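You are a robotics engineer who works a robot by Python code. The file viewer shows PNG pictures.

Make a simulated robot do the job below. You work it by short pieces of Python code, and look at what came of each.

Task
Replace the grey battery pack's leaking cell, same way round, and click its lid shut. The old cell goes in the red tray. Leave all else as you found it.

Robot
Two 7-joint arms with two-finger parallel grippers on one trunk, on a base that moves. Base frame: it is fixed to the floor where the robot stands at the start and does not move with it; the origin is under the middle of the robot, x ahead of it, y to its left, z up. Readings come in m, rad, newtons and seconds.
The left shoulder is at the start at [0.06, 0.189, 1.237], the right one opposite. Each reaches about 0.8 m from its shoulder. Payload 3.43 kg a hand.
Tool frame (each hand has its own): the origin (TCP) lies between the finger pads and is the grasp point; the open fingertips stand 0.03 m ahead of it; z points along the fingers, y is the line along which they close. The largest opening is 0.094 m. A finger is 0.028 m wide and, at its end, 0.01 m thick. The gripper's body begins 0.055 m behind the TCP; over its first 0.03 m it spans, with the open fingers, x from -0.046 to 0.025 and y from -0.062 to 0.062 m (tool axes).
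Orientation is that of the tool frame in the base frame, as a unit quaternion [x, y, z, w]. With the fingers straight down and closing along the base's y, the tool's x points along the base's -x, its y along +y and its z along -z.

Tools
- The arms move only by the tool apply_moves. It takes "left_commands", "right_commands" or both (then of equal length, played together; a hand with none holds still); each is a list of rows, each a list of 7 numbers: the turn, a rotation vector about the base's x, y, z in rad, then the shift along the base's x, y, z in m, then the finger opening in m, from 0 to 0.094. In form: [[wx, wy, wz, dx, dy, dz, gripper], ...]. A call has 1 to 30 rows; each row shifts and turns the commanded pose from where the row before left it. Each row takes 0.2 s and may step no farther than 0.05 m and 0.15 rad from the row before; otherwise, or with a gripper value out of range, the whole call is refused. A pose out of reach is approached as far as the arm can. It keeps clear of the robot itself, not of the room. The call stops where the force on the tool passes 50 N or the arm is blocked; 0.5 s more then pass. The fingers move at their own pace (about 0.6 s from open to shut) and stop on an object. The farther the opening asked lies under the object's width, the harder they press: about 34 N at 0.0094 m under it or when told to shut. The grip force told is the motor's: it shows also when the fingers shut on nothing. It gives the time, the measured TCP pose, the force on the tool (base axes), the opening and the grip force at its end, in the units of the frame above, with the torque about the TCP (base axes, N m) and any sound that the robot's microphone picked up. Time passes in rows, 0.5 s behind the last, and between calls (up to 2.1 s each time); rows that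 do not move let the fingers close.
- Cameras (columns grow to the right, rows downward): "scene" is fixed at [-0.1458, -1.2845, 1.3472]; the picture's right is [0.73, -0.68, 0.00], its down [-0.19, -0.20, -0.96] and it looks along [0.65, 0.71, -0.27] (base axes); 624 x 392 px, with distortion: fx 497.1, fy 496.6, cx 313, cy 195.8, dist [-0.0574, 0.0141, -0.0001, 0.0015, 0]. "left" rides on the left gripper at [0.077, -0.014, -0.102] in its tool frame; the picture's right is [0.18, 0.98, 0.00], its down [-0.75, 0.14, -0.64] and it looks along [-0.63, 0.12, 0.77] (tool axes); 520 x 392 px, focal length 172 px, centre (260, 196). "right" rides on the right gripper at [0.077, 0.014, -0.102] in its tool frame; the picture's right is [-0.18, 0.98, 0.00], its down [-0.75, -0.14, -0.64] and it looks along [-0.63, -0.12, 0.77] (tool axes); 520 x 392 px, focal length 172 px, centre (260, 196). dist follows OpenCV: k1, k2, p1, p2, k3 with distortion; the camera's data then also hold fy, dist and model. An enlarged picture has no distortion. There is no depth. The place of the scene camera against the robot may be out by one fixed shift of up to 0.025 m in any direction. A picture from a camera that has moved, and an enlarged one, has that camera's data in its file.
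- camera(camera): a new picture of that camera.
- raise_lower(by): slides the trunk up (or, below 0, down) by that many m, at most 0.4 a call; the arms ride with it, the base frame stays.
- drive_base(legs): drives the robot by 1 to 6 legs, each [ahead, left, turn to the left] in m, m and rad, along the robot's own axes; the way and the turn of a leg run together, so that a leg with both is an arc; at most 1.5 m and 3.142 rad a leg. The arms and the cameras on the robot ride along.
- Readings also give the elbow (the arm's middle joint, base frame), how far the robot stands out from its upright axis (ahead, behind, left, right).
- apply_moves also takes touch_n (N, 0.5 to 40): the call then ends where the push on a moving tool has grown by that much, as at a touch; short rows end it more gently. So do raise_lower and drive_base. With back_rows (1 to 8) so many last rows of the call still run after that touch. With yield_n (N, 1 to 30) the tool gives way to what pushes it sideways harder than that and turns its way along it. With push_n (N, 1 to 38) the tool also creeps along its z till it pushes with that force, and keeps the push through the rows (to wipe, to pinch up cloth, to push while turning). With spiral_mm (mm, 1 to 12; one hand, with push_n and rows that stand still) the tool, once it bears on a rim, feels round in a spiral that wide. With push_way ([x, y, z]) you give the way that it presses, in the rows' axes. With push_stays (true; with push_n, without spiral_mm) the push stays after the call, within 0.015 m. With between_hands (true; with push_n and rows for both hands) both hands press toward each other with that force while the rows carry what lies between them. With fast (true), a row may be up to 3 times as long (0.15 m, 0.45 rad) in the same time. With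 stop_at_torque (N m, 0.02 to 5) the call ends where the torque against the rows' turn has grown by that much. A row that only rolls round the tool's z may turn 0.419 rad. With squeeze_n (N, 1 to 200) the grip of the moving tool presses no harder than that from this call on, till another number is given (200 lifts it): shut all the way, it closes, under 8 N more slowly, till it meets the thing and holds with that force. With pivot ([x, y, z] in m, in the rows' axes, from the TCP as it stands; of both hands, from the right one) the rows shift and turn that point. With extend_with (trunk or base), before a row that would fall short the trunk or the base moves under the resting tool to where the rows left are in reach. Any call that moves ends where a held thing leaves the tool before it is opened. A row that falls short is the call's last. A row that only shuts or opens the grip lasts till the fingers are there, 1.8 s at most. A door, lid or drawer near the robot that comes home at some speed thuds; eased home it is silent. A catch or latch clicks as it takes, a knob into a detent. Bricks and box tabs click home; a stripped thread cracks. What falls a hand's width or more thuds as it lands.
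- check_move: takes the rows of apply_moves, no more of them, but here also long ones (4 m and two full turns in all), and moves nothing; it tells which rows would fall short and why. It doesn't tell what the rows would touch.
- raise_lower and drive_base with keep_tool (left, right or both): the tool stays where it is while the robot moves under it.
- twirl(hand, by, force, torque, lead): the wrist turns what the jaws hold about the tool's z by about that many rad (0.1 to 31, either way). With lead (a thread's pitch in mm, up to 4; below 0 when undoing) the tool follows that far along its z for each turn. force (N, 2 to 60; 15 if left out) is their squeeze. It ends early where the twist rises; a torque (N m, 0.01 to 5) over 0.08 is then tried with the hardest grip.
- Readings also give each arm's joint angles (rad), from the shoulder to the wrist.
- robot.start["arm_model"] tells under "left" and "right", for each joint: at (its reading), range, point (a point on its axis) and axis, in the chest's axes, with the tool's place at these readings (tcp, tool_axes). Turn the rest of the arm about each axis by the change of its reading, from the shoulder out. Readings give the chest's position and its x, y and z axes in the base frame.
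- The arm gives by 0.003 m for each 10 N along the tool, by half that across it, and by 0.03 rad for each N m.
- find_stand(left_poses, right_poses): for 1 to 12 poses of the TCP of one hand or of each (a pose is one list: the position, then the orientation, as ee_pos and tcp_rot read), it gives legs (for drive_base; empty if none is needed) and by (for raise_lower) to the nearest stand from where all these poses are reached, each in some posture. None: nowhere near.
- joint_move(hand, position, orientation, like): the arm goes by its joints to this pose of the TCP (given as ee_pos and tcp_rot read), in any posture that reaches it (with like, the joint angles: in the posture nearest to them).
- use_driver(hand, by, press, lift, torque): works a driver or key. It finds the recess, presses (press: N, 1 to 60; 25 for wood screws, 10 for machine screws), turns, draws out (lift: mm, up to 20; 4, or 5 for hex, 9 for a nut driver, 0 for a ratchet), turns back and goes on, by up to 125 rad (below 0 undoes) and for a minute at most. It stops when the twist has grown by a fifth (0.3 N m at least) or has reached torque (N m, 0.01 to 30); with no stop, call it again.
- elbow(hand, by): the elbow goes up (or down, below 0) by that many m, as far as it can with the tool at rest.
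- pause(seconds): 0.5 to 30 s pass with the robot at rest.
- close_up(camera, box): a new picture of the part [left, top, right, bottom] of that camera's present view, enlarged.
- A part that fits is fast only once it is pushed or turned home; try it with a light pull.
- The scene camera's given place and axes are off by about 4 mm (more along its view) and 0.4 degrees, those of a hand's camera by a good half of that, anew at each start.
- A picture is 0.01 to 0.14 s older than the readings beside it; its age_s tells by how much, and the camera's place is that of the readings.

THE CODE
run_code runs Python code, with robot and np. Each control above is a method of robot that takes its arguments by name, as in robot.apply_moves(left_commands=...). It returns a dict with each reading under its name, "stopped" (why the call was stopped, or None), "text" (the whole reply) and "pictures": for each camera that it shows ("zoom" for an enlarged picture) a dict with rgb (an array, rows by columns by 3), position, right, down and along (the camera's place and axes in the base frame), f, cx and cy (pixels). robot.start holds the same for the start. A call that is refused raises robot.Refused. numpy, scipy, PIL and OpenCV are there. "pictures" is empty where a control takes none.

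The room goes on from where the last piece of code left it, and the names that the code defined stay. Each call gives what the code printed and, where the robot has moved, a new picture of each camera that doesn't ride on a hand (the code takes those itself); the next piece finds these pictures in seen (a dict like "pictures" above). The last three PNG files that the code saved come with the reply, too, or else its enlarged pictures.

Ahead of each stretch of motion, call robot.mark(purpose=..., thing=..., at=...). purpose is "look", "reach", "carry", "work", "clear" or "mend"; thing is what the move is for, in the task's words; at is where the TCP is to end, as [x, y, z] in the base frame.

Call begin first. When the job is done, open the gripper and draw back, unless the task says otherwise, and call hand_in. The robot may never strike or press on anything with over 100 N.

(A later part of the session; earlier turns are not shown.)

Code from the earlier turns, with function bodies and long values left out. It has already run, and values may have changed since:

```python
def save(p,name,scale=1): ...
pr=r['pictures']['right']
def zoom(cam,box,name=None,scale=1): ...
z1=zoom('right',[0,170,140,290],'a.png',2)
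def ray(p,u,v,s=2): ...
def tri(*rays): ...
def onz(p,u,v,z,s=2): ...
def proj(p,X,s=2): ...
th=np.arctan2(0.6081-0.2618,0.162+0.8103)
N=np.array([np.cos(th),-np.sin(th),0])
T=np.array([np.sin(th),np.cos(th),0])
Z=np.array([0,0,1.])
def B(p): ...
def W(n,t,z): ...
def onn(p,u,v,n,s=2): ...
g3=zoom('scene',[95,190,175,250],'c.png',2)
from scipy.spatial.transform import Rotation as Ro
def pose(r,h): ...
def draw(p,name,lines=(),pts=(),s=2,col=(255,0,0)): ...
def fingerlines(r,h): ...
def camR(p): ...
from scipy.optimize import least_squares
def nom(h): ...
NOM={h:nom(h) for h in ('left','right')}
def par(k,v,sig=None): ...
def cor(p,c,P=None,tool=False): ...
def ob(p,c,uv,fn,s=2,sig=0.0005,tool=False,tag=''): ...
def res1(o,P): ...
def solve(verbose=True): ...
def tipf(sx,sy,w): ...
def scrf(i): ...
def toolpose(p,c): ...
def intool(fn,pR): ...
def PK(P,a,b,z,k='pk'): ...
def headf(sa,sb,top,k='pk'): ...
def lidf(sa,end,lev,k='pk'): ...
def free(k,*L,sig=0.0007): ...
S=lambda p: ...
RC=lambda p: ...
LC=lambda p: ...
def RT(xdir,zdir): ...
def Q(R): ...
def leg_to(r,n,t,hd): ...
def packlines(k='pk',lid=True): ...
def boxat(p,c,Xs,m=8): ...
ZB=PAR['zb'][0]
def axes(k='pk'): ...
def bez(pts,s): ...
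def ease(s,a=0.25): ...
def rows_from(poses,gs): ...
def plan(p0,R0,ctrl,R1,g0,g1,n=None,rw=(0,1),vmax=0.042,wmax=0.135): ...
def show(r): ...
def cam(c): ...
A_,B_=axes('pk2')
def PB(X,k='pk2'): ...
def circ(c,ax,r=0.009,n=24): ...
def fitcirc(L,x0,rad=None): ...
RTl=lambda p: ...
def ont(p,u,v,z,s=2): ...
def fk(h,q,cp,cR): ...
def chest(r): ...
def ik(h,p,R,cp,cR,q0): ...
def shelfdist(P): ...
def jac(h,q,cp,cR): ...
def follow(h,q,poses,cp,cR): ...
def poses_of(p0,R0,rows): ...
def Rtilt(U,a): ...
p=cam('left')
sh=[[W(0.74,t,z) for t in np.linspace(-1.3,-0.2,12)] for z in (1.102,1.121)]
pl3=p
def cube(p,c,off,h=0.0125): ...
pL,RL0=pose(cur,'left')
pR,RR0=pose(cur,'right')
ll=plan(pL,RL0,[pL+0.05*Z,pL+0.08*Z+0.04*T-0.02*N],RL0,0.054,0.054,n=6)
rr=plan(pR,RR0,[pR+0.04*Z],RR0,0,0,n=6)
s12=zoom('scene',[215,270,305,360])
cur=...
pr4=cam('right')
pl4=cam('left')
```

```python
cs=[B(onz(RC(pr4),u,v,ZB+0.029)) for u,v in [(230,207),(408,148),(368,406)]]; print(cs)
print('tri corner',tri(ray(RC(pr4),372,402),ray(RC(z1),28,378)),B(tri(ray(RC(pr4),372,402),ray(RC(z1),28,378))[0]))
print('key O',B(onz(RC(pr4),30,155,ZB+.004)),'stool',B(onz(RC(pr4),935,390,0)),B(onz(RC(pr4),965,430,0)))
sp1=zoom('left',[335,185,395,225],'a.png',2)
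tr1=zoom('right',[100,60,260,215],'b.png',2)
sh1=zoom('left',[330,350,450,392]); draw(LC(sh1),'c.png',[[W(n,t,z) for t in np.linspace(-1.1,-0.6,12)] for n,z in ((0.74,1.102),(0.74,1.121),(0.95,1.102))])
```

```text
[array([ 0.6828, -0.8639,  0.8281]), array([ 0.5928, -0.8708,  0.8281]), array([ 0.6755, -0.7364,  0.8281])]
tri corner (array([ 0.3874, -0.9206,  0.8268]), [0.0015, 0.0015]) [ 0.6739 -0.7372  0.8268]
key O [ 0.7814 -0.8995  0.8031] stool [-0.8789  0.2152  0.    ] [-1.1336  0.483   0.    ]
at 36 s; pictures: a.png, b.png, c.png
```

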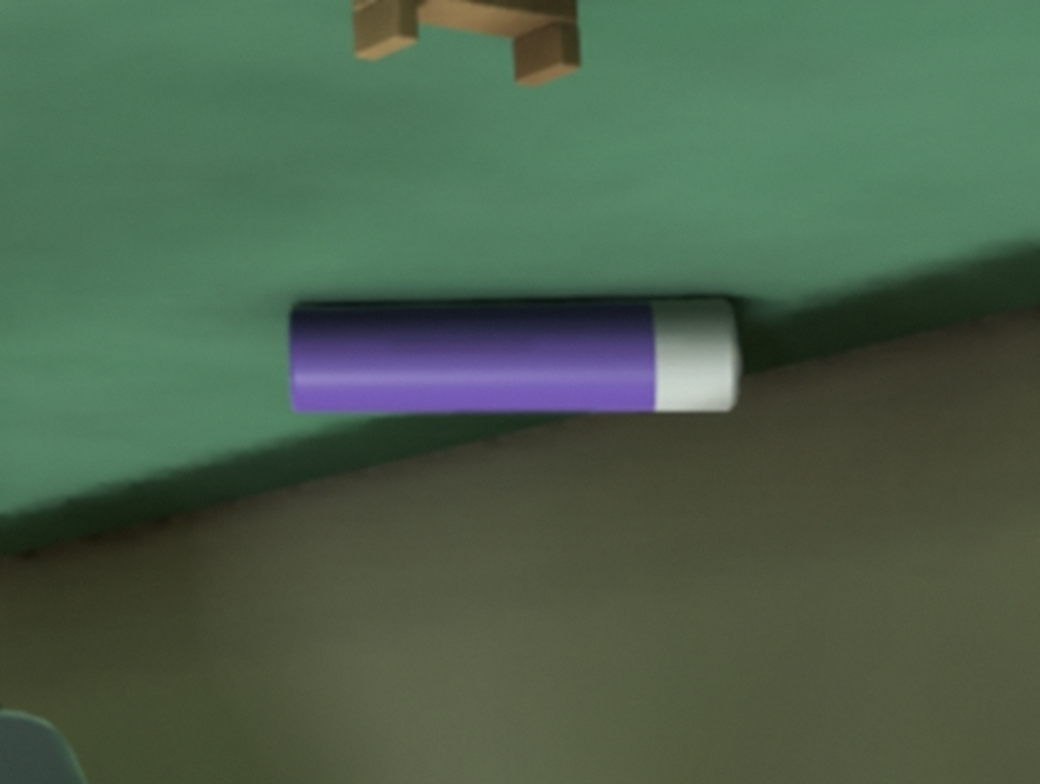

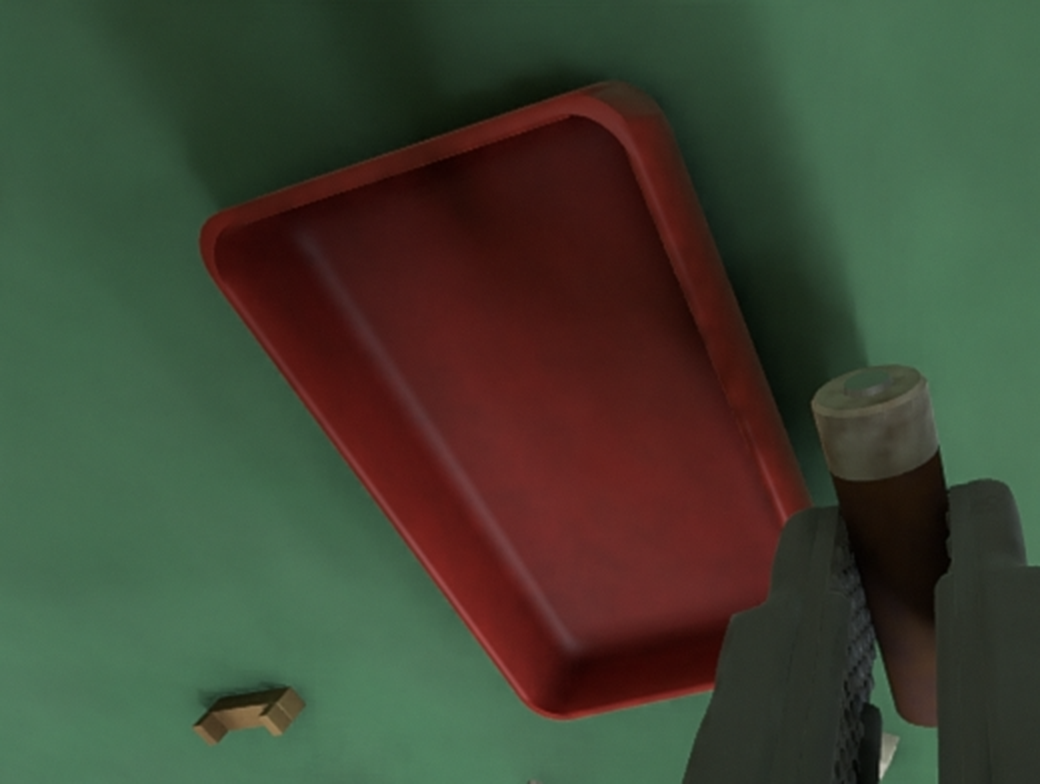

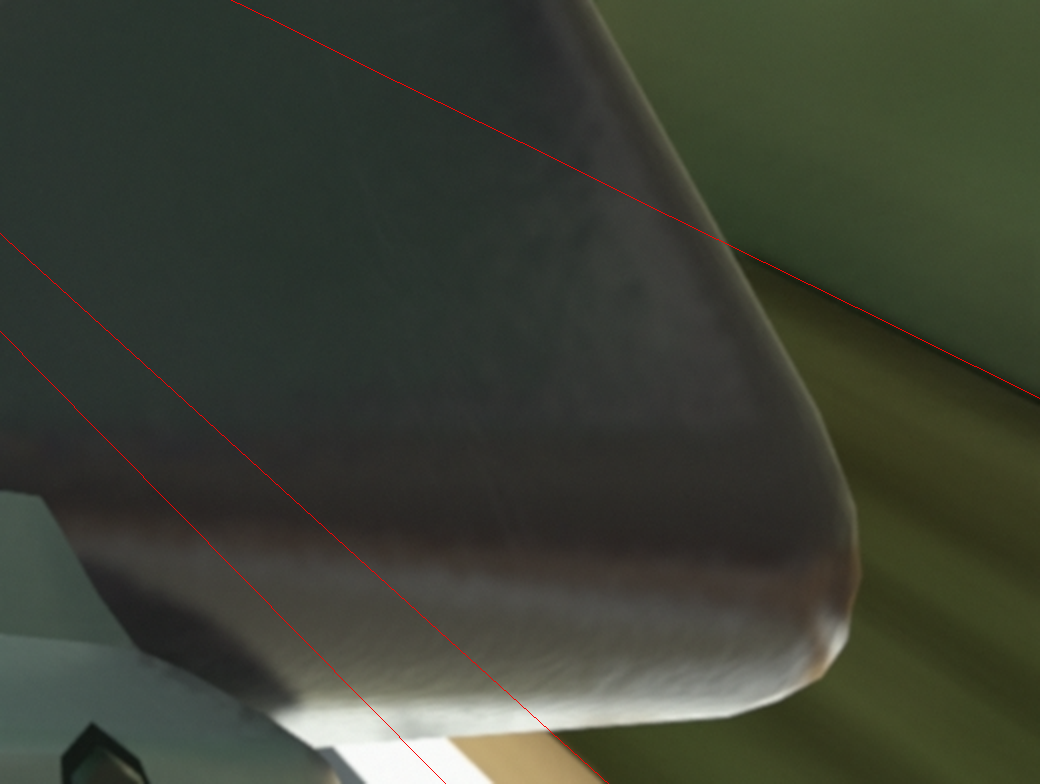

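```python
e0=onz(LC(sp1),291,358,ZB+0.009); e1=onz(LC(sp1),738,355,ZB+0.009); print(B(e0),B(e1),np.linalg.norm(e1-e0))
print(B(tri(ray(LC(sp1),291,358),ray(RC(z1),42,590))[0]),B(tri(ray(LC(sp1),738,355),ray(RC(z1),224,655))[0]))
PT=W(0.634,-0.803,0.8412)
p0,R0=pose(cur,'right'); RTr=Ro.from_rotvec([0,0,np.radians(-4)]).as_matrix()@RT(-T,-Z)
robot.mark(purpose='carry',thing="old cell into the red tray",at=PT.tolist())
rr=plan(p0,R0,[PT+0.068*Z,PT+0.05*Z,PT+0.006*Z],RTr,0,0,n=7)
print(np.array([B(x) for x,_ in poses_of(p0,R0,rr)]))
cur=robot.apply_moves(right_commands=rr); show(cur)
if not cur['stopped']:
    cur=robot.apply_moves(right_commands=[[0,0,0,0,0,-0.002,0.0]]*5,touch_n=2); show(cur)
pr5=cam('right'); save(pr5,'a.png',2)
```

```text
[ 0.8597 -0.8819  0.8081] [ 0.9122 -0.8443  0.8081] 0.06452612562235167
[ 0.8381 -0.8527  0.8173] [ 0.8808 -0.8109  0.8194]
[[ 0.5719 -0.7968  0.9059]
 [ 0.5984 -0.7994  0.9048]
 [ 0.6185 -0.8014  0.899 ]
 [ 0.6291 -0.8025  0.8881]
 [ 0.6333 -0.8029  0.8719]
 [ 0.634  -0.803   0.8542]
 [ 0.634  -0.803   0.8472]]
t 37.8 stopped: None
left B [ 0.5361 -0.5526  0.9128] x [-0.0055  0.8192 -0.5736] z [ 0.0038 -0.5735 -0.8192] F [-0.5  0.1 -0.1] M [0.06 0.01 0.  ] w 0.0539 g 0.0 q [0.34, 0.284, 1.459, 1.063, 0.881, 0.778, -2.688]
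right B [ 0.6328 -0.805   0.847 ] x [-0.0681 -0.9977  0.0011] z [ 0.0016 -0.0012 -1.    ] F [-0.7  0.9 -0.5] M [-0.05  0.01 -0.04] w 0.017 g 19.3 q [-0.279, 0.993, 0.499, 1.339, 0.002, 0.307, -1.223]
["right joints allow a turn about the tool's z of: [4.189, -1.745]", 'trunk travel left (down, up): [-0.807, 0.183]', 'robot x, y, heading: [-0.0776, -0.7451, -0.34]', 'stands out: [0.505, 0.256, 0.355, 0.269]', 'chest position: [-0.0758, -0.7478, 1.2355]', 'stops so far: 1, the hardest at 76 N']
t 39.2 stopped: stopped in row 5 (right hand): the force on the tool changed by as much as was asked; the commanded pose now lies on the row's line, as far along as the tool got
left B [ 0.5363 -0.5526  0.9127] x [-0.0055  0.8192 -0.5736] z [ 0.0038 -0.5735 -0.8192] F [0.4 1.1 0.4] M [0.01 0.   0.  ] w 0.0539 g 0.1 q [0.34, 0.284, 1.459, 1.063, 0.881, 0.778, -2.686]
right B [ 0.6335 -0.8048  0.8414] x [-0.0665 -0.9978  0.0011] z [ 0.0016 -0.0012 -1.    ] F [ 0.4  0.4 -0.9] M [ 0.03 -0.03  0.  ] w 0.017 g 18.8 q [-0.281, 1.011, 0.499, 1.325, 0.002, 0.304, -1.22]
["right joints allow a turn about the tool's z of: [4.189, -1.745]", 'trunk travel left (down, up): [-0.807, 0.183]', 'robot x, y, heading: [-0.0776, -0.7451, -0.34]', 'stands out: [0.505, 0.256, 0.355, 0.269]', 'chest position: [-0.0757, -0.7479, 1.2355]', 'stops so far: 1, the hardest at 76 N', "stopped in row 5 (right hand): the force on the tool changed by as much as was asked; the commanded pose now lies on the row's line, as far along as the tool got"]
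at 39 s; pictures: scene, a.png
```

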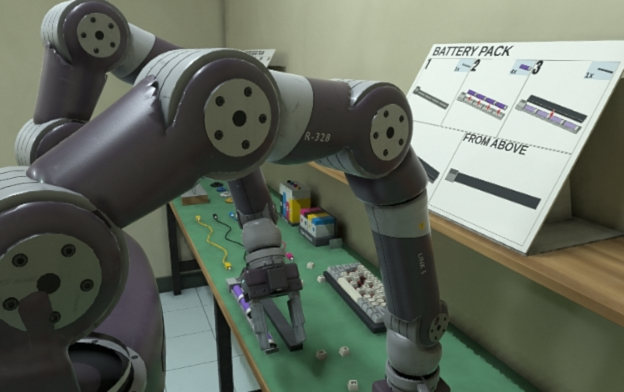

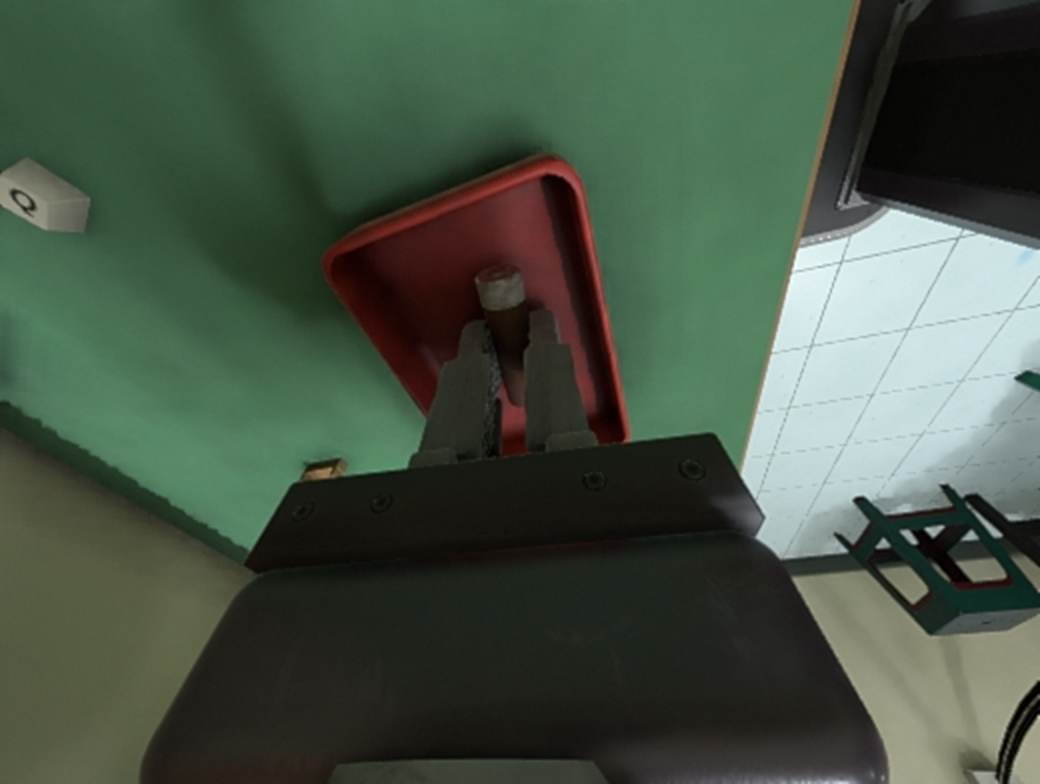

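```python
az=np.radians(37.5); U=np.cos(az)*N+np.sin(az)*T
ALPHA=48; RS=Rtilt(U,ALPHA); CORN=np.array([0.014,0,0.03])
CS=W(0.886,-0.862,ZB+0.009)
PS=CS-0.004*Z-RS@CORN
p0,R0=pose(cur,'right'); cp,cRn=chest(cur)
PRE=PS-0.065*U+0.025*Z
rr=[[0,0,0,0,0,0,0.036]]+plan(p0,R0,[p0+0.075*Z,p0+0.08*Z+0.01*N,PRE-0.09*U+0.04*Z,PRE],RS,0.036,0.04,n=15,rw=(0.1,0.85))
def audit(rr,p0,R0,h='right',r=None):
    r=r or cur; cp,cRn=chest(r)
    PP=poses_of(p0,R0,rr); F=follow(h,r[h+'_joint angles'],PP,cp,cRn)
    for (p,R),(q,e),row in zip(PP,F,rr):
        print('corner',B(p+R@CORN-ZB*Z).round(3),'cam',B(p+R@NOM[h][0]-ZB*Z).round(3),'shelf %.3f e %.3f'%(shelfdist(fk(h,q,cp,cRn)[2]),e),q.round(2),'%.3f %.3f'%(np.linalg.norm(row[:3]),np.linalg.norm(row[3:6])))
fin=plan(PRE,RS,[PS+0.015*Z-0.01*U,PS],RS,0.04,0.03,n=4)
audit(rr+fin,p0,R0)
print(robot.check_move(right_commands=rr+fin)['text'])
```

```text
corner [ 0.633 -0.819  0.012] cam [ 0.614 -0.88   0.145] shelf 0.116 e 0.000 [-0.28  1.02  0.5   1.32  0.    0.31 -1.23] 0.000 0.000
corner [ 0.633 -0.819  0.016] cam [ 0.614 -0.88   0.148] shelf 0.115 e 0.000 [-0.28  1.01  0.5   1.33  0.    0.31 -1.23] 0.000 0.003
corner [ 0.633 -0.819  0.026] cam [ 0.614 -0.88   0.158] shelf 0.112 e 0.000 [-0.28  0.98  0.5   1.35  0.    0.32 -1.23] 0.000 0.010
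corner [ 0.634 -0.819  0.04 ] cam [ 0.614 -0.882  0.171] shelf 0.108 e 0.000 [-0.27  0.93  0.5   1.38  0.02  0.32 -1.24] 0.010 0.014
corner [ 0.637 -0.82   0.054] cam [ 0.606 -0.89   0.179] shelf 0.112 e 0.000 [-0.23  0.85  0.54  1.43  0.3   0.25 -1.46] 0.129 0.016
corner [ 0.644 -0.824  0.065] cam [ 0.601 -0.902  0.181] shelf 0.116 e 0.000 [-0.17  0.74  0.68  1.39  0.69  0.23 -1.8 ] 0.139 0.015
corner [ 0.656 -0.832  0.071] cam [ 0.599 -0.916  0.178] shelf 0.118 e 0.000 [-0.11  0.63  0.89  1.27  0.99  0.27 -2.06] 0.139 0.017
corner [ 0.672 -0.845  0.074] cam [ 0.602 -0.932  0.17 ] shelf 0.117 e 0.000 [-0.03  0.56  1.05  1.12  1.18  0.33 -2.21] 0.139 0.022
corner [ 0.693 -0.861  0.073] cam [ 0.61  -0.949  0.158] shelf 0.114 e 0.000 [ 0.05  0.56  1.15  0.99  1.32  0.4  -2.3 ] 0.139 0.027
corner [ 0.717 -0.878  0.07 ] cam [ 0.623 -0.965  0.142] shelf 0.111 e 0.000 [ 0.12  0.62  1.18  0.86  1.43  0.47 -2.35] 0.139 0.031
corner [ 0.745 -0.895  0.064] cam [ 0.639 -0.978  0.124] shelf 0.109 e 0.000 [ 0.18  0.73  1.17  0.73  1.52  0.54 -2.37] 0.139 0.033
corner [ 0.775 -0.907  0.056] cam [ 0.659 -0.985  0.103] shelf 0.111 e 0.000 [ 0.21  0.87  1.12  0.61  1.61  0.59 -2.35] 0.139 0.033
corner [ 0.802 -0.912  0.046] cam [ 0.682 -0.986  0.088] shelf 0.104 e 0.000 [ 0.22  1.03  1.    0.52  1.61  0.61 -2.29] 0.061 0.029
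corner [ 0.82  -0.909  0.037] cam [ 0.701 -0.984  0.079] shelf 0.095 e 0.000 [ 0.2   1.14  0.88  0.49  1.57  0.6  -2.22] 0.000 0.020
corner [ 0.831 -0.904  0.032] cam [ 0.711 -0.978  0.074] shelf 0.092 e 0.000 [ 0.19  1.21  0.8   0.47  1.54  0.59 -2.18] 0.000 0.013
corner [ 0.834 -0.902  0.03 ] cam [ 0.715 -0.976  0.072] shelf 0.091 e 0.000 [ 0.18  1.24  0.78  0.46  1.53  0.59 -2.16] 0.000 0.005
corner [ 0.848 -0.891  0.027] cam [ 0.728 -0.965  0.068] shelf 0.084 e 0.000 [ 0.16  1.32  0.68  0.44  1.5   0.57 -2.1 ] 0.000 0.017
corner [ 0.869 -0.875  0.019] cam [ 0.749 -0.949  0.061] shelf 0.079 e 0.000 [ 0.12  1.48  0.49  0.41  1.43  0.55 -1.98] 0.000 0.028
corner [ 0.882 -0.865  0.01 ] cam [ 0.763 -0.939  0.052] shelf 0.081 e 0.000 [ 0.1   1.63  0.3   0.39  1.35  0.55 -1.87] 0.000 0.019
corner [ 0.886 -0.862  0.005] cam [ 0.766 -0.936  0.047] shelf 0.084 e 0.000 [ 0.09  1.71  0.22  0.38  1.32  0.55 -1.82] 0.000 0.007
every row is in reach
at 39 s; pictures: scene
```

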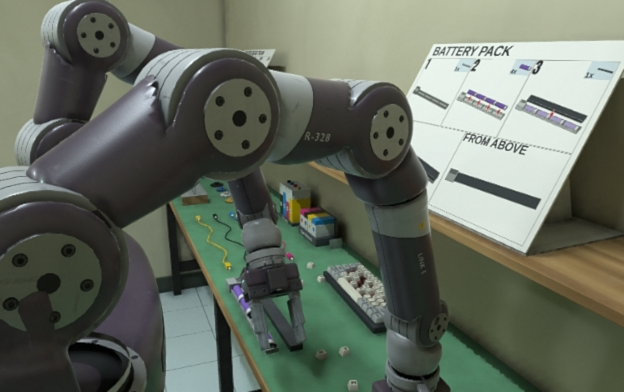

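```python
robot.mark(purpose='clear',thing="old cell in the red tray",at=(p0+0.05*Z).tolist())
cur=robot.apply_moves(right_commands=rr[:1])
robot.mark(purpose='reach',thing="spare cell under the shelf",at=PS.tolist())
cur=robot.apply_moves(right_commands=rr[1:]); show(cur)
print('shelf',shelfdist(fk('right',cur['right_joint angles'],*chest(cur))[2]), B(PRE))
pr6=cam('right'); save(pr6,'a.png',2)
sp2=zoom('right',[215,125,305,195]); draw(RC(sp2),'b.png',[circ(CS+s*0.0325*U,U) for s in (-1,1)])
tl=zoom('left',[255,155,335,215],'c.png',2)
```

```text
t 43.6 stopped: None
left B [ 0.5367 -0.552   0.9122] x [-0.0055  0.8192 -0.5736] z [ 0.0038 -0.5735 -0.8192] F [1.  0.6 0. ] M [-0.02 -0.01  0.  ] w 0.0539 g 0.1 q [0.34, 0.284, 1.461, 1.065, 0.881, 0.778, -2.688]
right B [ 0.8236 -0.9081  0.8588] x [-0.5312 -0.4027 -0.7454] z [ 0.5891  0.4568 -0.6666] F [-0.  -0.9 -0.4] M [0.   0.   0.03] w 0.0392 g 0.2 q [0.18, 1.22, 0.834, 0.407, 1.52, 0.586, -2.136]
["right joints allow a turn about the tool's z of: [5.411, -1.047]", 'trunk travel left (down, up): [-0.807, 0.183]', 'robot x, y, heading: [-0.0776, -0.7451, -0.34]', 'stands out: [0.689, 0.256, 0.354, 0.324]', 'chest position: [-0.0764, -0.7493, 1.2343]', 'stops so far: 1, the hardest at 76 N']
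shelf 0.09345423950367163 [ 0.8242 -0.9094  0.8596]
at 44 s; pictures: scene, a.png, b.png, c.png
```

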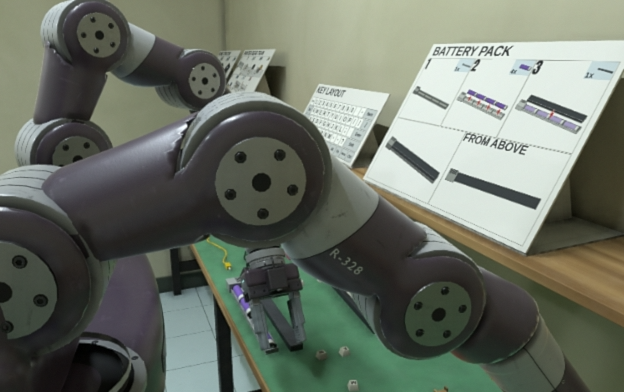

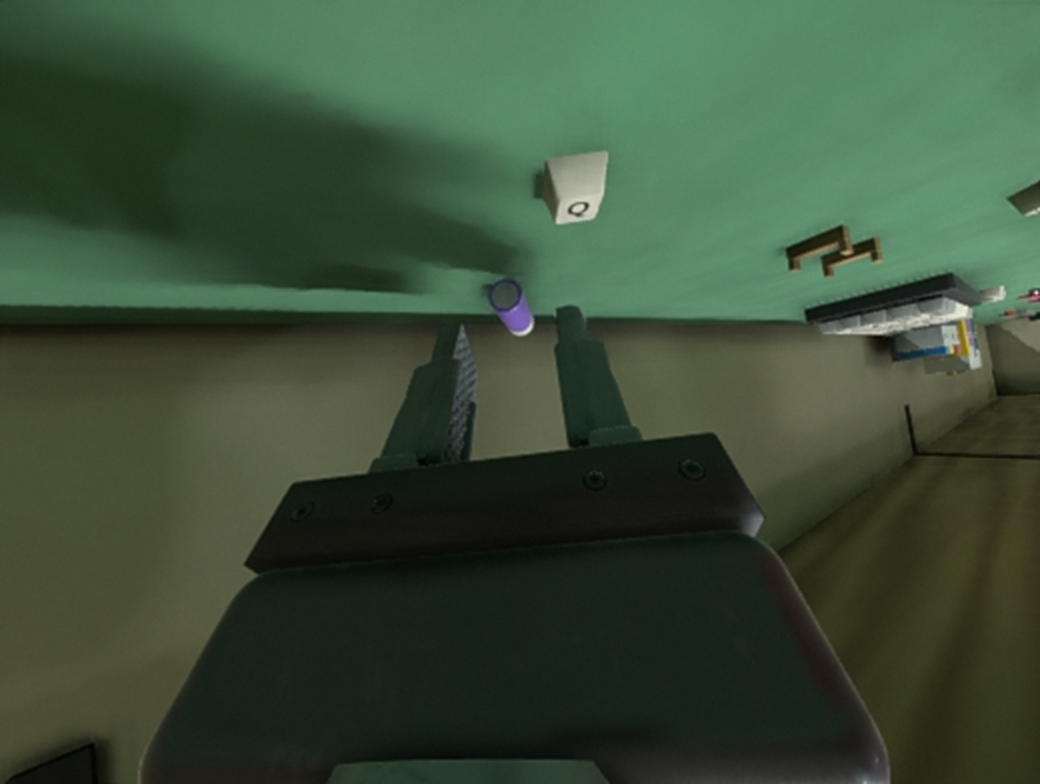

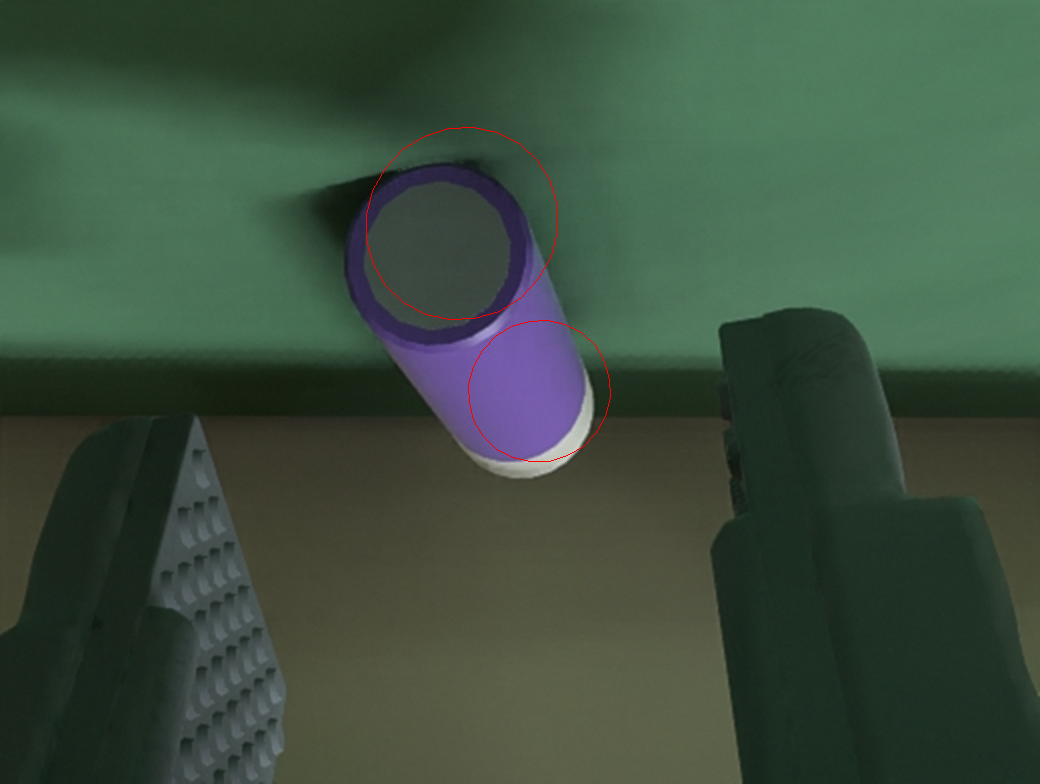

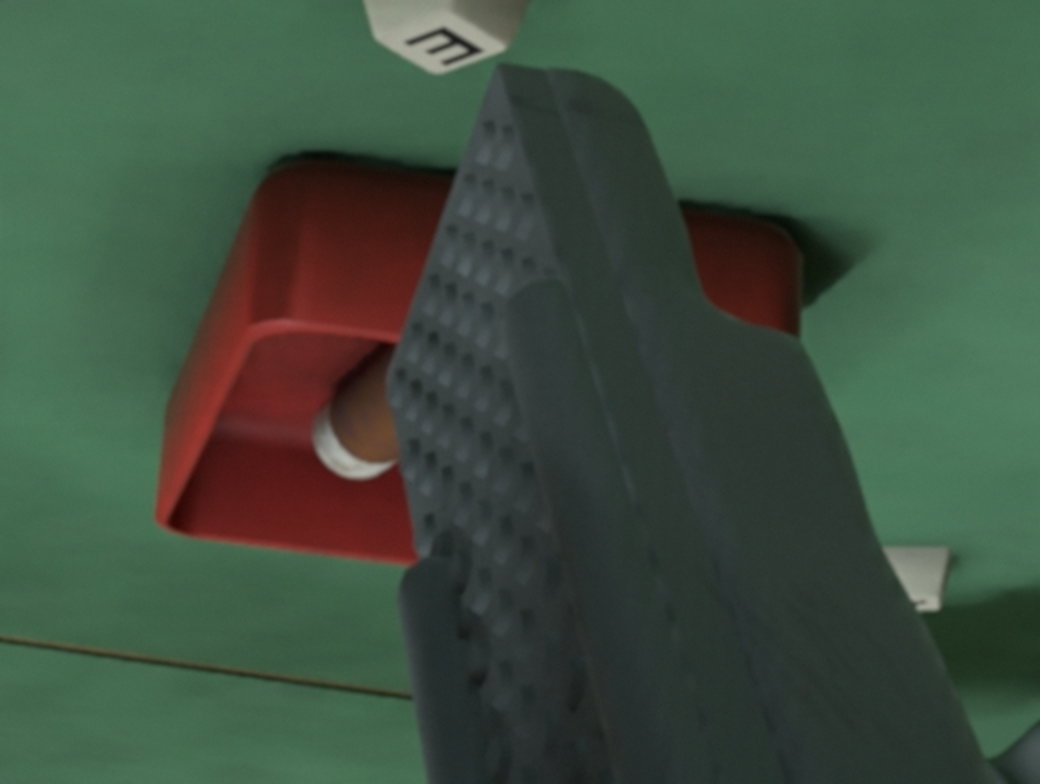

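```python
print('bracket',B(onn(RC(pr6),95,745,0.95)))
sp3=zoom('left',[325,190,390,232]); draw(LC(sp3),'a.png',[circ(CS+s*0.0325*U,U) for s in (-1,1)]+fingerlines(cur,'right'))
a0=tri(ray(RC(sp2),438,256),ray(LC(sp1),291,358)); a1=tri(ray(RC(sp2),523,407),ray(LC(sp1),736,355))
print(B(a0[0]),a0[1],B(a1[0]),a1[1],np.linalg.norm(a1[0]-a0[0]))
print(B(onz(RC(sp2),438,256,ZB+0.009)),B(onz(RC(sp2),523,407,ZB+0.009)))
print(B(toolpose(sp2,'right')[0]),B(pose(cur,'right')[0]))
d=B(a1[0]-a0[0]); print(np.degrees(np.arctan2(d[1],d[0])))
```

```text
bracket [ 0.95   -1.0693  0.9891]
[ 0.8616 -0.8836  0.8091] [0.0016, 0.0016] [ 0.9122 -0.8444  0.8091] [0.001, 0.001] 0.06399451268258845
[ 0.8686 -0.8798  0.8081] [ 0.9189 -0.8404  0.8081]
[ 0.8242 -0.9084  0.8604] [ 0.8236 -0.9081  0.8588]
37.70515351936968
at 44 s; pictures: a.png
```

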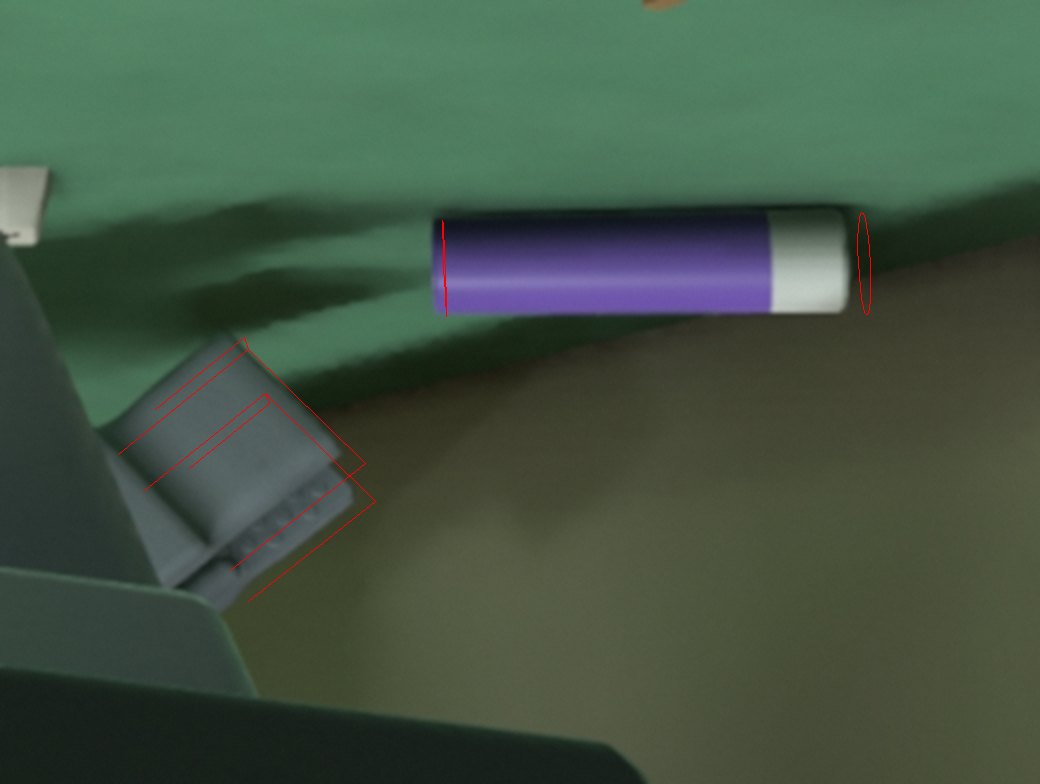

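```python
CS=W(0.8869,-0.864,ZB+0.009)+0.0012*U
PS=CS-0.0042*Z-RS@CORN
p0,R0=pose(cur,'right'); p0=(p0+toolpose(sp2,'right')[0])/2
fin=plan(p0,R0,[PS+0.02*Z-0.015*U,PS+0.008*Z,PS],RS,0.04,0.028,n=6)
cur=robot.apply_moves(right_commands=fin); show(cur)
print('shelf',shelfdist(fk('right',cur['right_joint angles'],*chest(cur))[2]), B(PS))
sp4=zoom('right',[220,130,300,195]); draw(RC(sp4),'b.png')
sp3=zoom('left',[335,185,395,225],'a.png',2)
```

```text
t 45.2 stopped: None
left B [ 0.5367 -0.5519  0.9123] x [-0.0055  0.8192 -0.5736] z [ 0.0038 -0.5735 -0.8192] F [0.7 0.4 0.5] M [ 0.    0.   -0.01] w 0.0539 g 0.1 q [0.34, 0.283, 1.461, 1.065, 0.881, 0.778, -2.688]
right B [ 0.8777 -0.8712  0.8328] x [-0.5281 -0.4058 -0.746 ] z [ 0.5925  0.4532 -0.6659] F [-0.1  0.3 -0.1] M [ 0.02 -0.02 -0.02] w 0.0285 g 0.1 q [0.089, 1.707, 0.239, 0.337, 1.295, 0.55, -1.798]
["right joints allow a turn about the tool's z of: [4.887, -1.396]", 'trunk travel left (down, up): [-0.807, 0.183]', 'robot x, y, heading: [-0.0776, -0.7451, -0.34]', 'stands out: [0.741, 0.256, 0.354, 0.289]', 'chest position: [-0.0762, -0.7492, 1.2343]', 'stops so far: 1, the hardest at 76 N']
shelf 0.08491390515898327 [ 0.8776 -0.8711  0.8344]
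at 45 s; pictures: scene, b.png, a.png
```

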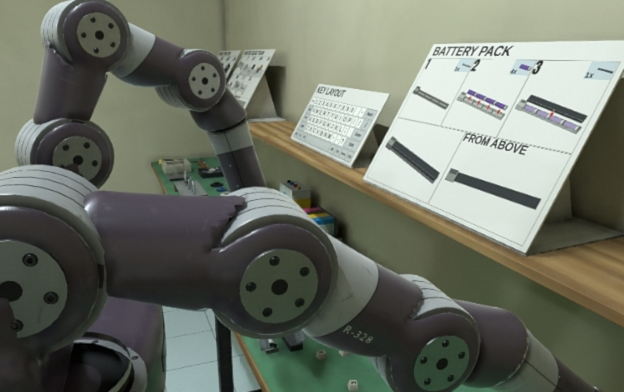

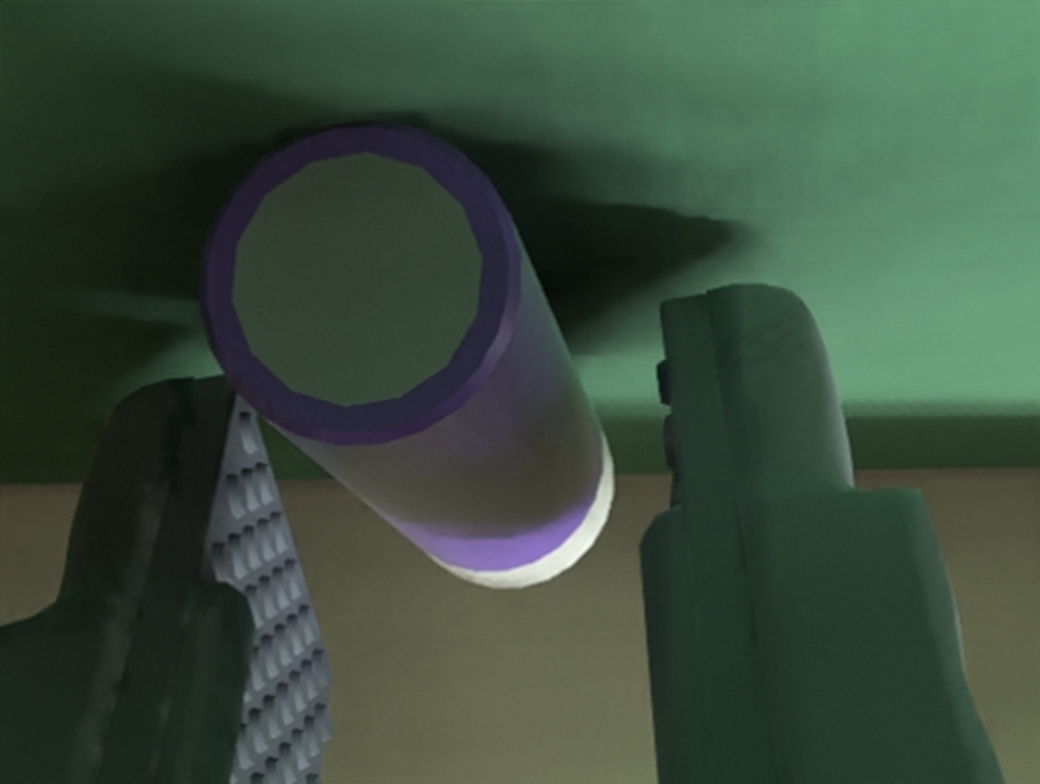

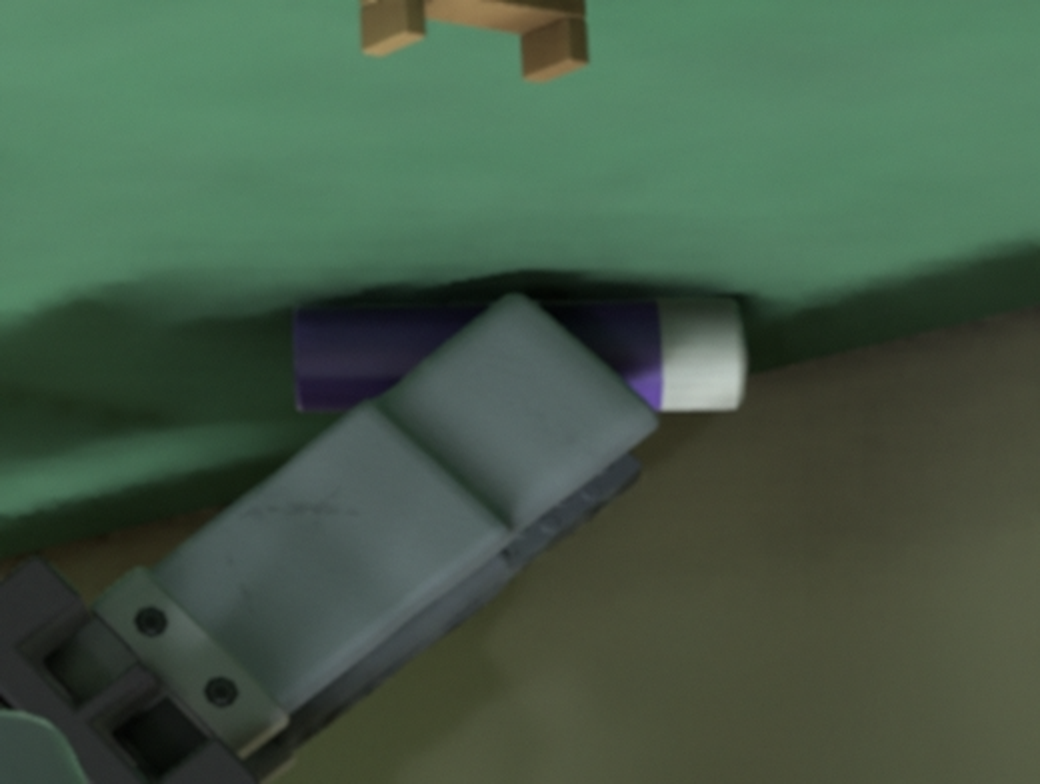

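```python
def circ_res(p,uvs,c,ax,r):
    out=[]
    for uv in uvs:
        o,d=ray(p,*uv); X=o+d*((c-o)@ax)/(d@ax); out.append((np.linalg.norm(X-c)-r))
    return out
def side_res(p,uvs,c,ax,r):
    out=[]
    for uv in uvs:
        o,d=ray(p,*uv); n=np.cross(d,ax); out.append(abs((c-o)@n)/np.linalg.norm(n)-r)
    return out
Ut=RS.T@U; Zt=RS.T@Z; Yt=np.array([0,1.,0])
def fitcell(p,near,far,band=(),side=()):
    q=RTl(p)
    def un(x):
        ax=Ut+x[3]*Yt+x[4]*Zt; return CORN+x[0]*Ut+x[1]*Yt+x[2]*Zt,ax/np.linalg.norm(ax)
    def f(x):
        c,ax=un(x)
        return np.array(circ_res(q,near,c-0.0317*ax,ax,0.009)+circ_res(q,far,c+0.0305*ax,ax,0.009)+circ_res(q,band,c+0.0203*ax,ax,0.009)+side_res(q,side,c,ax,0.009))*1000
    s=least_squares(f,[0,0,0.005,0,0],x_scale=[.001,.001,.001,.03,.03]); print('cell rel. corner (along, y, up, yaw, pitch)',s.x,'res mm',np.abs(s.fun).max()); return un(s.x)
fitcell(sp4,[(201,280),(225,375),(290,432),(355,445),(440,420),(500,355),(521,275),(490,175),(380,122),(255,165)],[(613,485),(595,547),(555,578),(510,588),(460,577)],[(603,480),(578,540),(505,572),(450,564)],[(560,335),(330,470)])
```

```text
cell rel. corner (along, y, up, yaw, pitch) [ 0.0007 -0.0002  0.0049  0.0118 -0.0035] res mm 0.39747292098870485
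at 45 s; pictures: none, as the robot has not moved
```

```python
cur=robot.apply_moves(right_commands=[[0,0,0,0,0,0,0.0]],squeeze_n=26); show(cur)
sp5=zoom('right',[220,130,300,195]); draw(RC(sp5),'b.png')
sp3=zoom('left',[335,185,395,225],'a.png',2)
p0,R0=pose(cur,'right')
RP=Rtilt(-B_,ALPHA)
PE=W(0.52,-0.906,ZB+0.065)-RP@CORN
rr=plan(p0,R0,[p0+0.03*Z-0.01*U,p0+0.05*Z-0.12*U,W(0.68,-0.94,0.92),PE],RP,0,0,n=26,rw=(0.2,1))
audit(rr,p0,R0)
print(robot.check_move(right_commands=rr+[[0,0,0,0,0,-0.05,0]])['text'])
```

```text
t 46.2 stopped: None
left B [ 0.5365 -0.5518  0.9122] x [-0.0055  0.8192 -0.5736] z [ 0.0038 -0.5735 -0.8192] F [-0.2  0.3  0.5] M [ 0.01 -0.01  0.05] w 0.0539 g 0.2 q [0.34, 0.283, 1.461, 1.065, 0.881, 0.778, -2.688]
right B [ 0.8776 -0.8713  0.8332] x [-0.5296 -0.4079 -0.7437] z [ 0.5888  0.4544 -0.6685] F [-0.2 -0.2  0.9] M [0.04 0.01 0.05] w 0.0171 g 23.7 q [0.089, 1.709, 0.236, 0.34, 1.29, 0.552, -1.792]
["right joints allow a turn about the tool's z of: [4.887, -1.396]", 'trunk travel left (down, up): [-0.807, 0.183]', 'robot x, y, heading: [-0.0776, -0.7451, -0.34]', 'stands out: [0.737, 0.256, 0.354, 0.29]', 'chest position: [-0.0764, -0.7489, 1.2343]', 'stops so far: 1, the hardest at 76 N']
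corner [ 0.888 -0.864  0.004] cam [ 0.768 -0.938  0.046] shelf 0.086 e 0.000 [ 0.09  1.73  0.21  0.34  1.28  0.56 -1.78] 0.000 0.001
corner [ 0.887 -0.864  0.005] cam [ 0.768 -0.939  0.047] shelf 0.085 e 0.000 [ 0.09  1.72  0.22  0.34  1.28  0.56 -1.79] 0.000 0.002
corner [ 0.886 -0.865  0.008] cam [ 0.766 -0.939  0.05 ] shelf 0.083 e 0.000 [ 0.09  1.69  0.26  0.34  1.29  0.56 -1.8 ] 0.000 0.003
corner [ 0.884 -0.866  0.011] cam [ 0.764 -0.941  0.053] shelf 0.081 e 0.000 [ 0.1   1.64  0.31  0.35  1.31  0.55 -1.83] 0.000 0.004
corner [ 0.88  -0.869  0.015] cam [ 0.761 -0.944  0.057] shelf 0.079 e 0.000 [ 0.1   1.58  0.38  0.36  1.34  0.55 -1.86] 0.000 0.006
corner [ 0.874 -0.873  0.02 ] cam [ 0.755 -0.947  0.061] shelf 0.077 e 0.000 [ 0.11  1.51  0.47  0.37  1.37  0.56 -1.91] 0.000 0.009
corner [ 0.866 -0.878  0.025] cam [ 0.746 -0.953  0.067] shelf 0.078 e 0.000 [ 0.12  1.42  0.58  0.38  1.41  0.56 -1.96] 0.000 0.011
corner [ 0.856 -0.885  0.03 ] cam [ 0.728 -0.945  0.072] shelf 0.086 e 0.000 [ 0.11  1.26  0.81  0.36  1.59  0.46 -2.06] 0.122 0.013
corner [ 0.845 -0.893  0.036] cam [ 0.71  -0.934  0.077] shelf 0.098 e 0.000 [ 0.09  1.11  1.04  0.29  1.8   0.36 -2.14] 0.143 0.015
corner [ 0.831 -0.901  0.041] cam [ 0.692 -0.922  0.083] shelf 0.111 e 0.000 [ 0.06  1.    1.28  0.15  2.    0.25 -2.22] 0.143 0.016
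corner [ 0.816 -0.908  0.046] cam [ 0.675 -0.909  0.088] shelf 0.146 e 0.109 [ 0.02  0.91  1.52  0.04  2.3   0.13 -2.39] 0.143 0.017
corner [ 0.799 -0.915  0.051] cam [ 0.66  -0.896  0.093] shelf 0.171 e 0.283 [-0.02  0.85  1.65  0.04  2.18 -0.05 -2.14] 0.143 0.018
corner [ 0.781 -0.921  0.055] cam [ 0.645 -0.882  0.097] shelf 0.143 e 0.145 [-0.07  0.78  1.65  0.04  1.4  -0.19 -1.23] 0.143 0.019
corner [ 0.761 -0.926  0.06 ] cam [ 0.632 -0.868  0.102] shelf 0.071 e 0.192 [-0.12  0.6   1.65  0.09  1.19 -0.35 -0.86] 0.143 0.020
corner [ 0.739 -0.93   0.064] cam [ 0.62  -0.854  0.105] shelf 0.133 e 0.063 [-0.17  0.56  1.65  0.33  1.24 -0.49 -0.74] 0.143 0.021
corner [ 0.716 -0.932  0.067] cam [ 0.609 -0.841  0.109] shelf 0.157 e 0.011 [-0.23  0.52  1.65  0.45  1.38 -0.6  -0.7 ] 0.143 0.022
corner [ 0.692 -0.933  0.07 ] cam [ 0.599 -0.827  0.112] shelf 0.170 e 0.000 [-0.28  0.49  1.65  0.52  1.53 -0.69 -0.67] 0.143 0.024
corner [ 0.666 -0.933  0.072] cam [ 0.589 -0.814  0.114] shelf 0.179 e 0.000 [-0.34  0.48  1.63  0.56  1.69 -0.78 -0.64] 0.143 0.025
corner [ 0.638 -0.93   0.073] cam [ 0.579 -0.802  0.115] shelf 0.190 e 0.000 [-0.39  0.47  1.62  0.6   1.84 -0.87 -0.6 ] 0.143 0.026
corner [ 0.609 -0.926  0.073] cam [ 0.569 -0.791  0.115] shelf 0.200 e 0.000 [-0.44  0.46  1.61  0.62  1.98 -0.94 -0.56] 0.140 0.027
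corner [ 0.583 -0.921  0.072] cam [ 0.559 -0.783  0.114] shelf 0.208 e 0.000 [-0.48  0.47  1.61  0.63  2.09 -1.   -0.51] 0.121 0.025
corner [ 0.561 -0.917  0.07 ] cam [ 0.551 -0.776  0.112] shelf 0.215 e 0.000 [-0.51  0.47  1.6   0.64  2.19 -1.04 -0.47] 0.099 0.022
corner [ 0.544 -0.912  0.068] cam [ 0.544 -0.771  0.11 ] shelf 0.220 e 0.000 [-0.53  0.48  1.6   0.65  2.26 -1.06 -0.43] 0.077 0.017
corner [ 0.531 -0.909  0.067] cam [ 0.539 -0.768  0.108] shelf 0.224 e 0.000 [-0.55  0.48  1.6   0.65  2.32 -1.08 -0.41] 0.055 0.013
corner [ 0.523 -0.907  0.065] cam [ 0.536 -0.766  0.107] shelf 0.227 e 0.000 [-0.56  0.48  1.6   0.65  2.35 -1.09 -0.39] 0.033 0.008
corner [ 0.52  -0.906  0.065] cam [ 0.534 -0.766  0.107] shelf 0.228 e 0.000 [-0.56  0.49  1.6   0.65  2.36 -1.09 -0.38] 0.011 0.003
right hand would fall short: row 12, 13, 14, 15, 16, 17, 18, 19, 20, 21, 22, 23, 24, 25, 27 (row 12: joint 4, 5 at its end (1 is at the shoulder); short by 0.009 m and 0.087 rad; another posture of the arm reaches the last pose; with extend_with the robot looks for a place from which the rows are in reach)
at 46 s; pictures: scene, b.png, a.png
```

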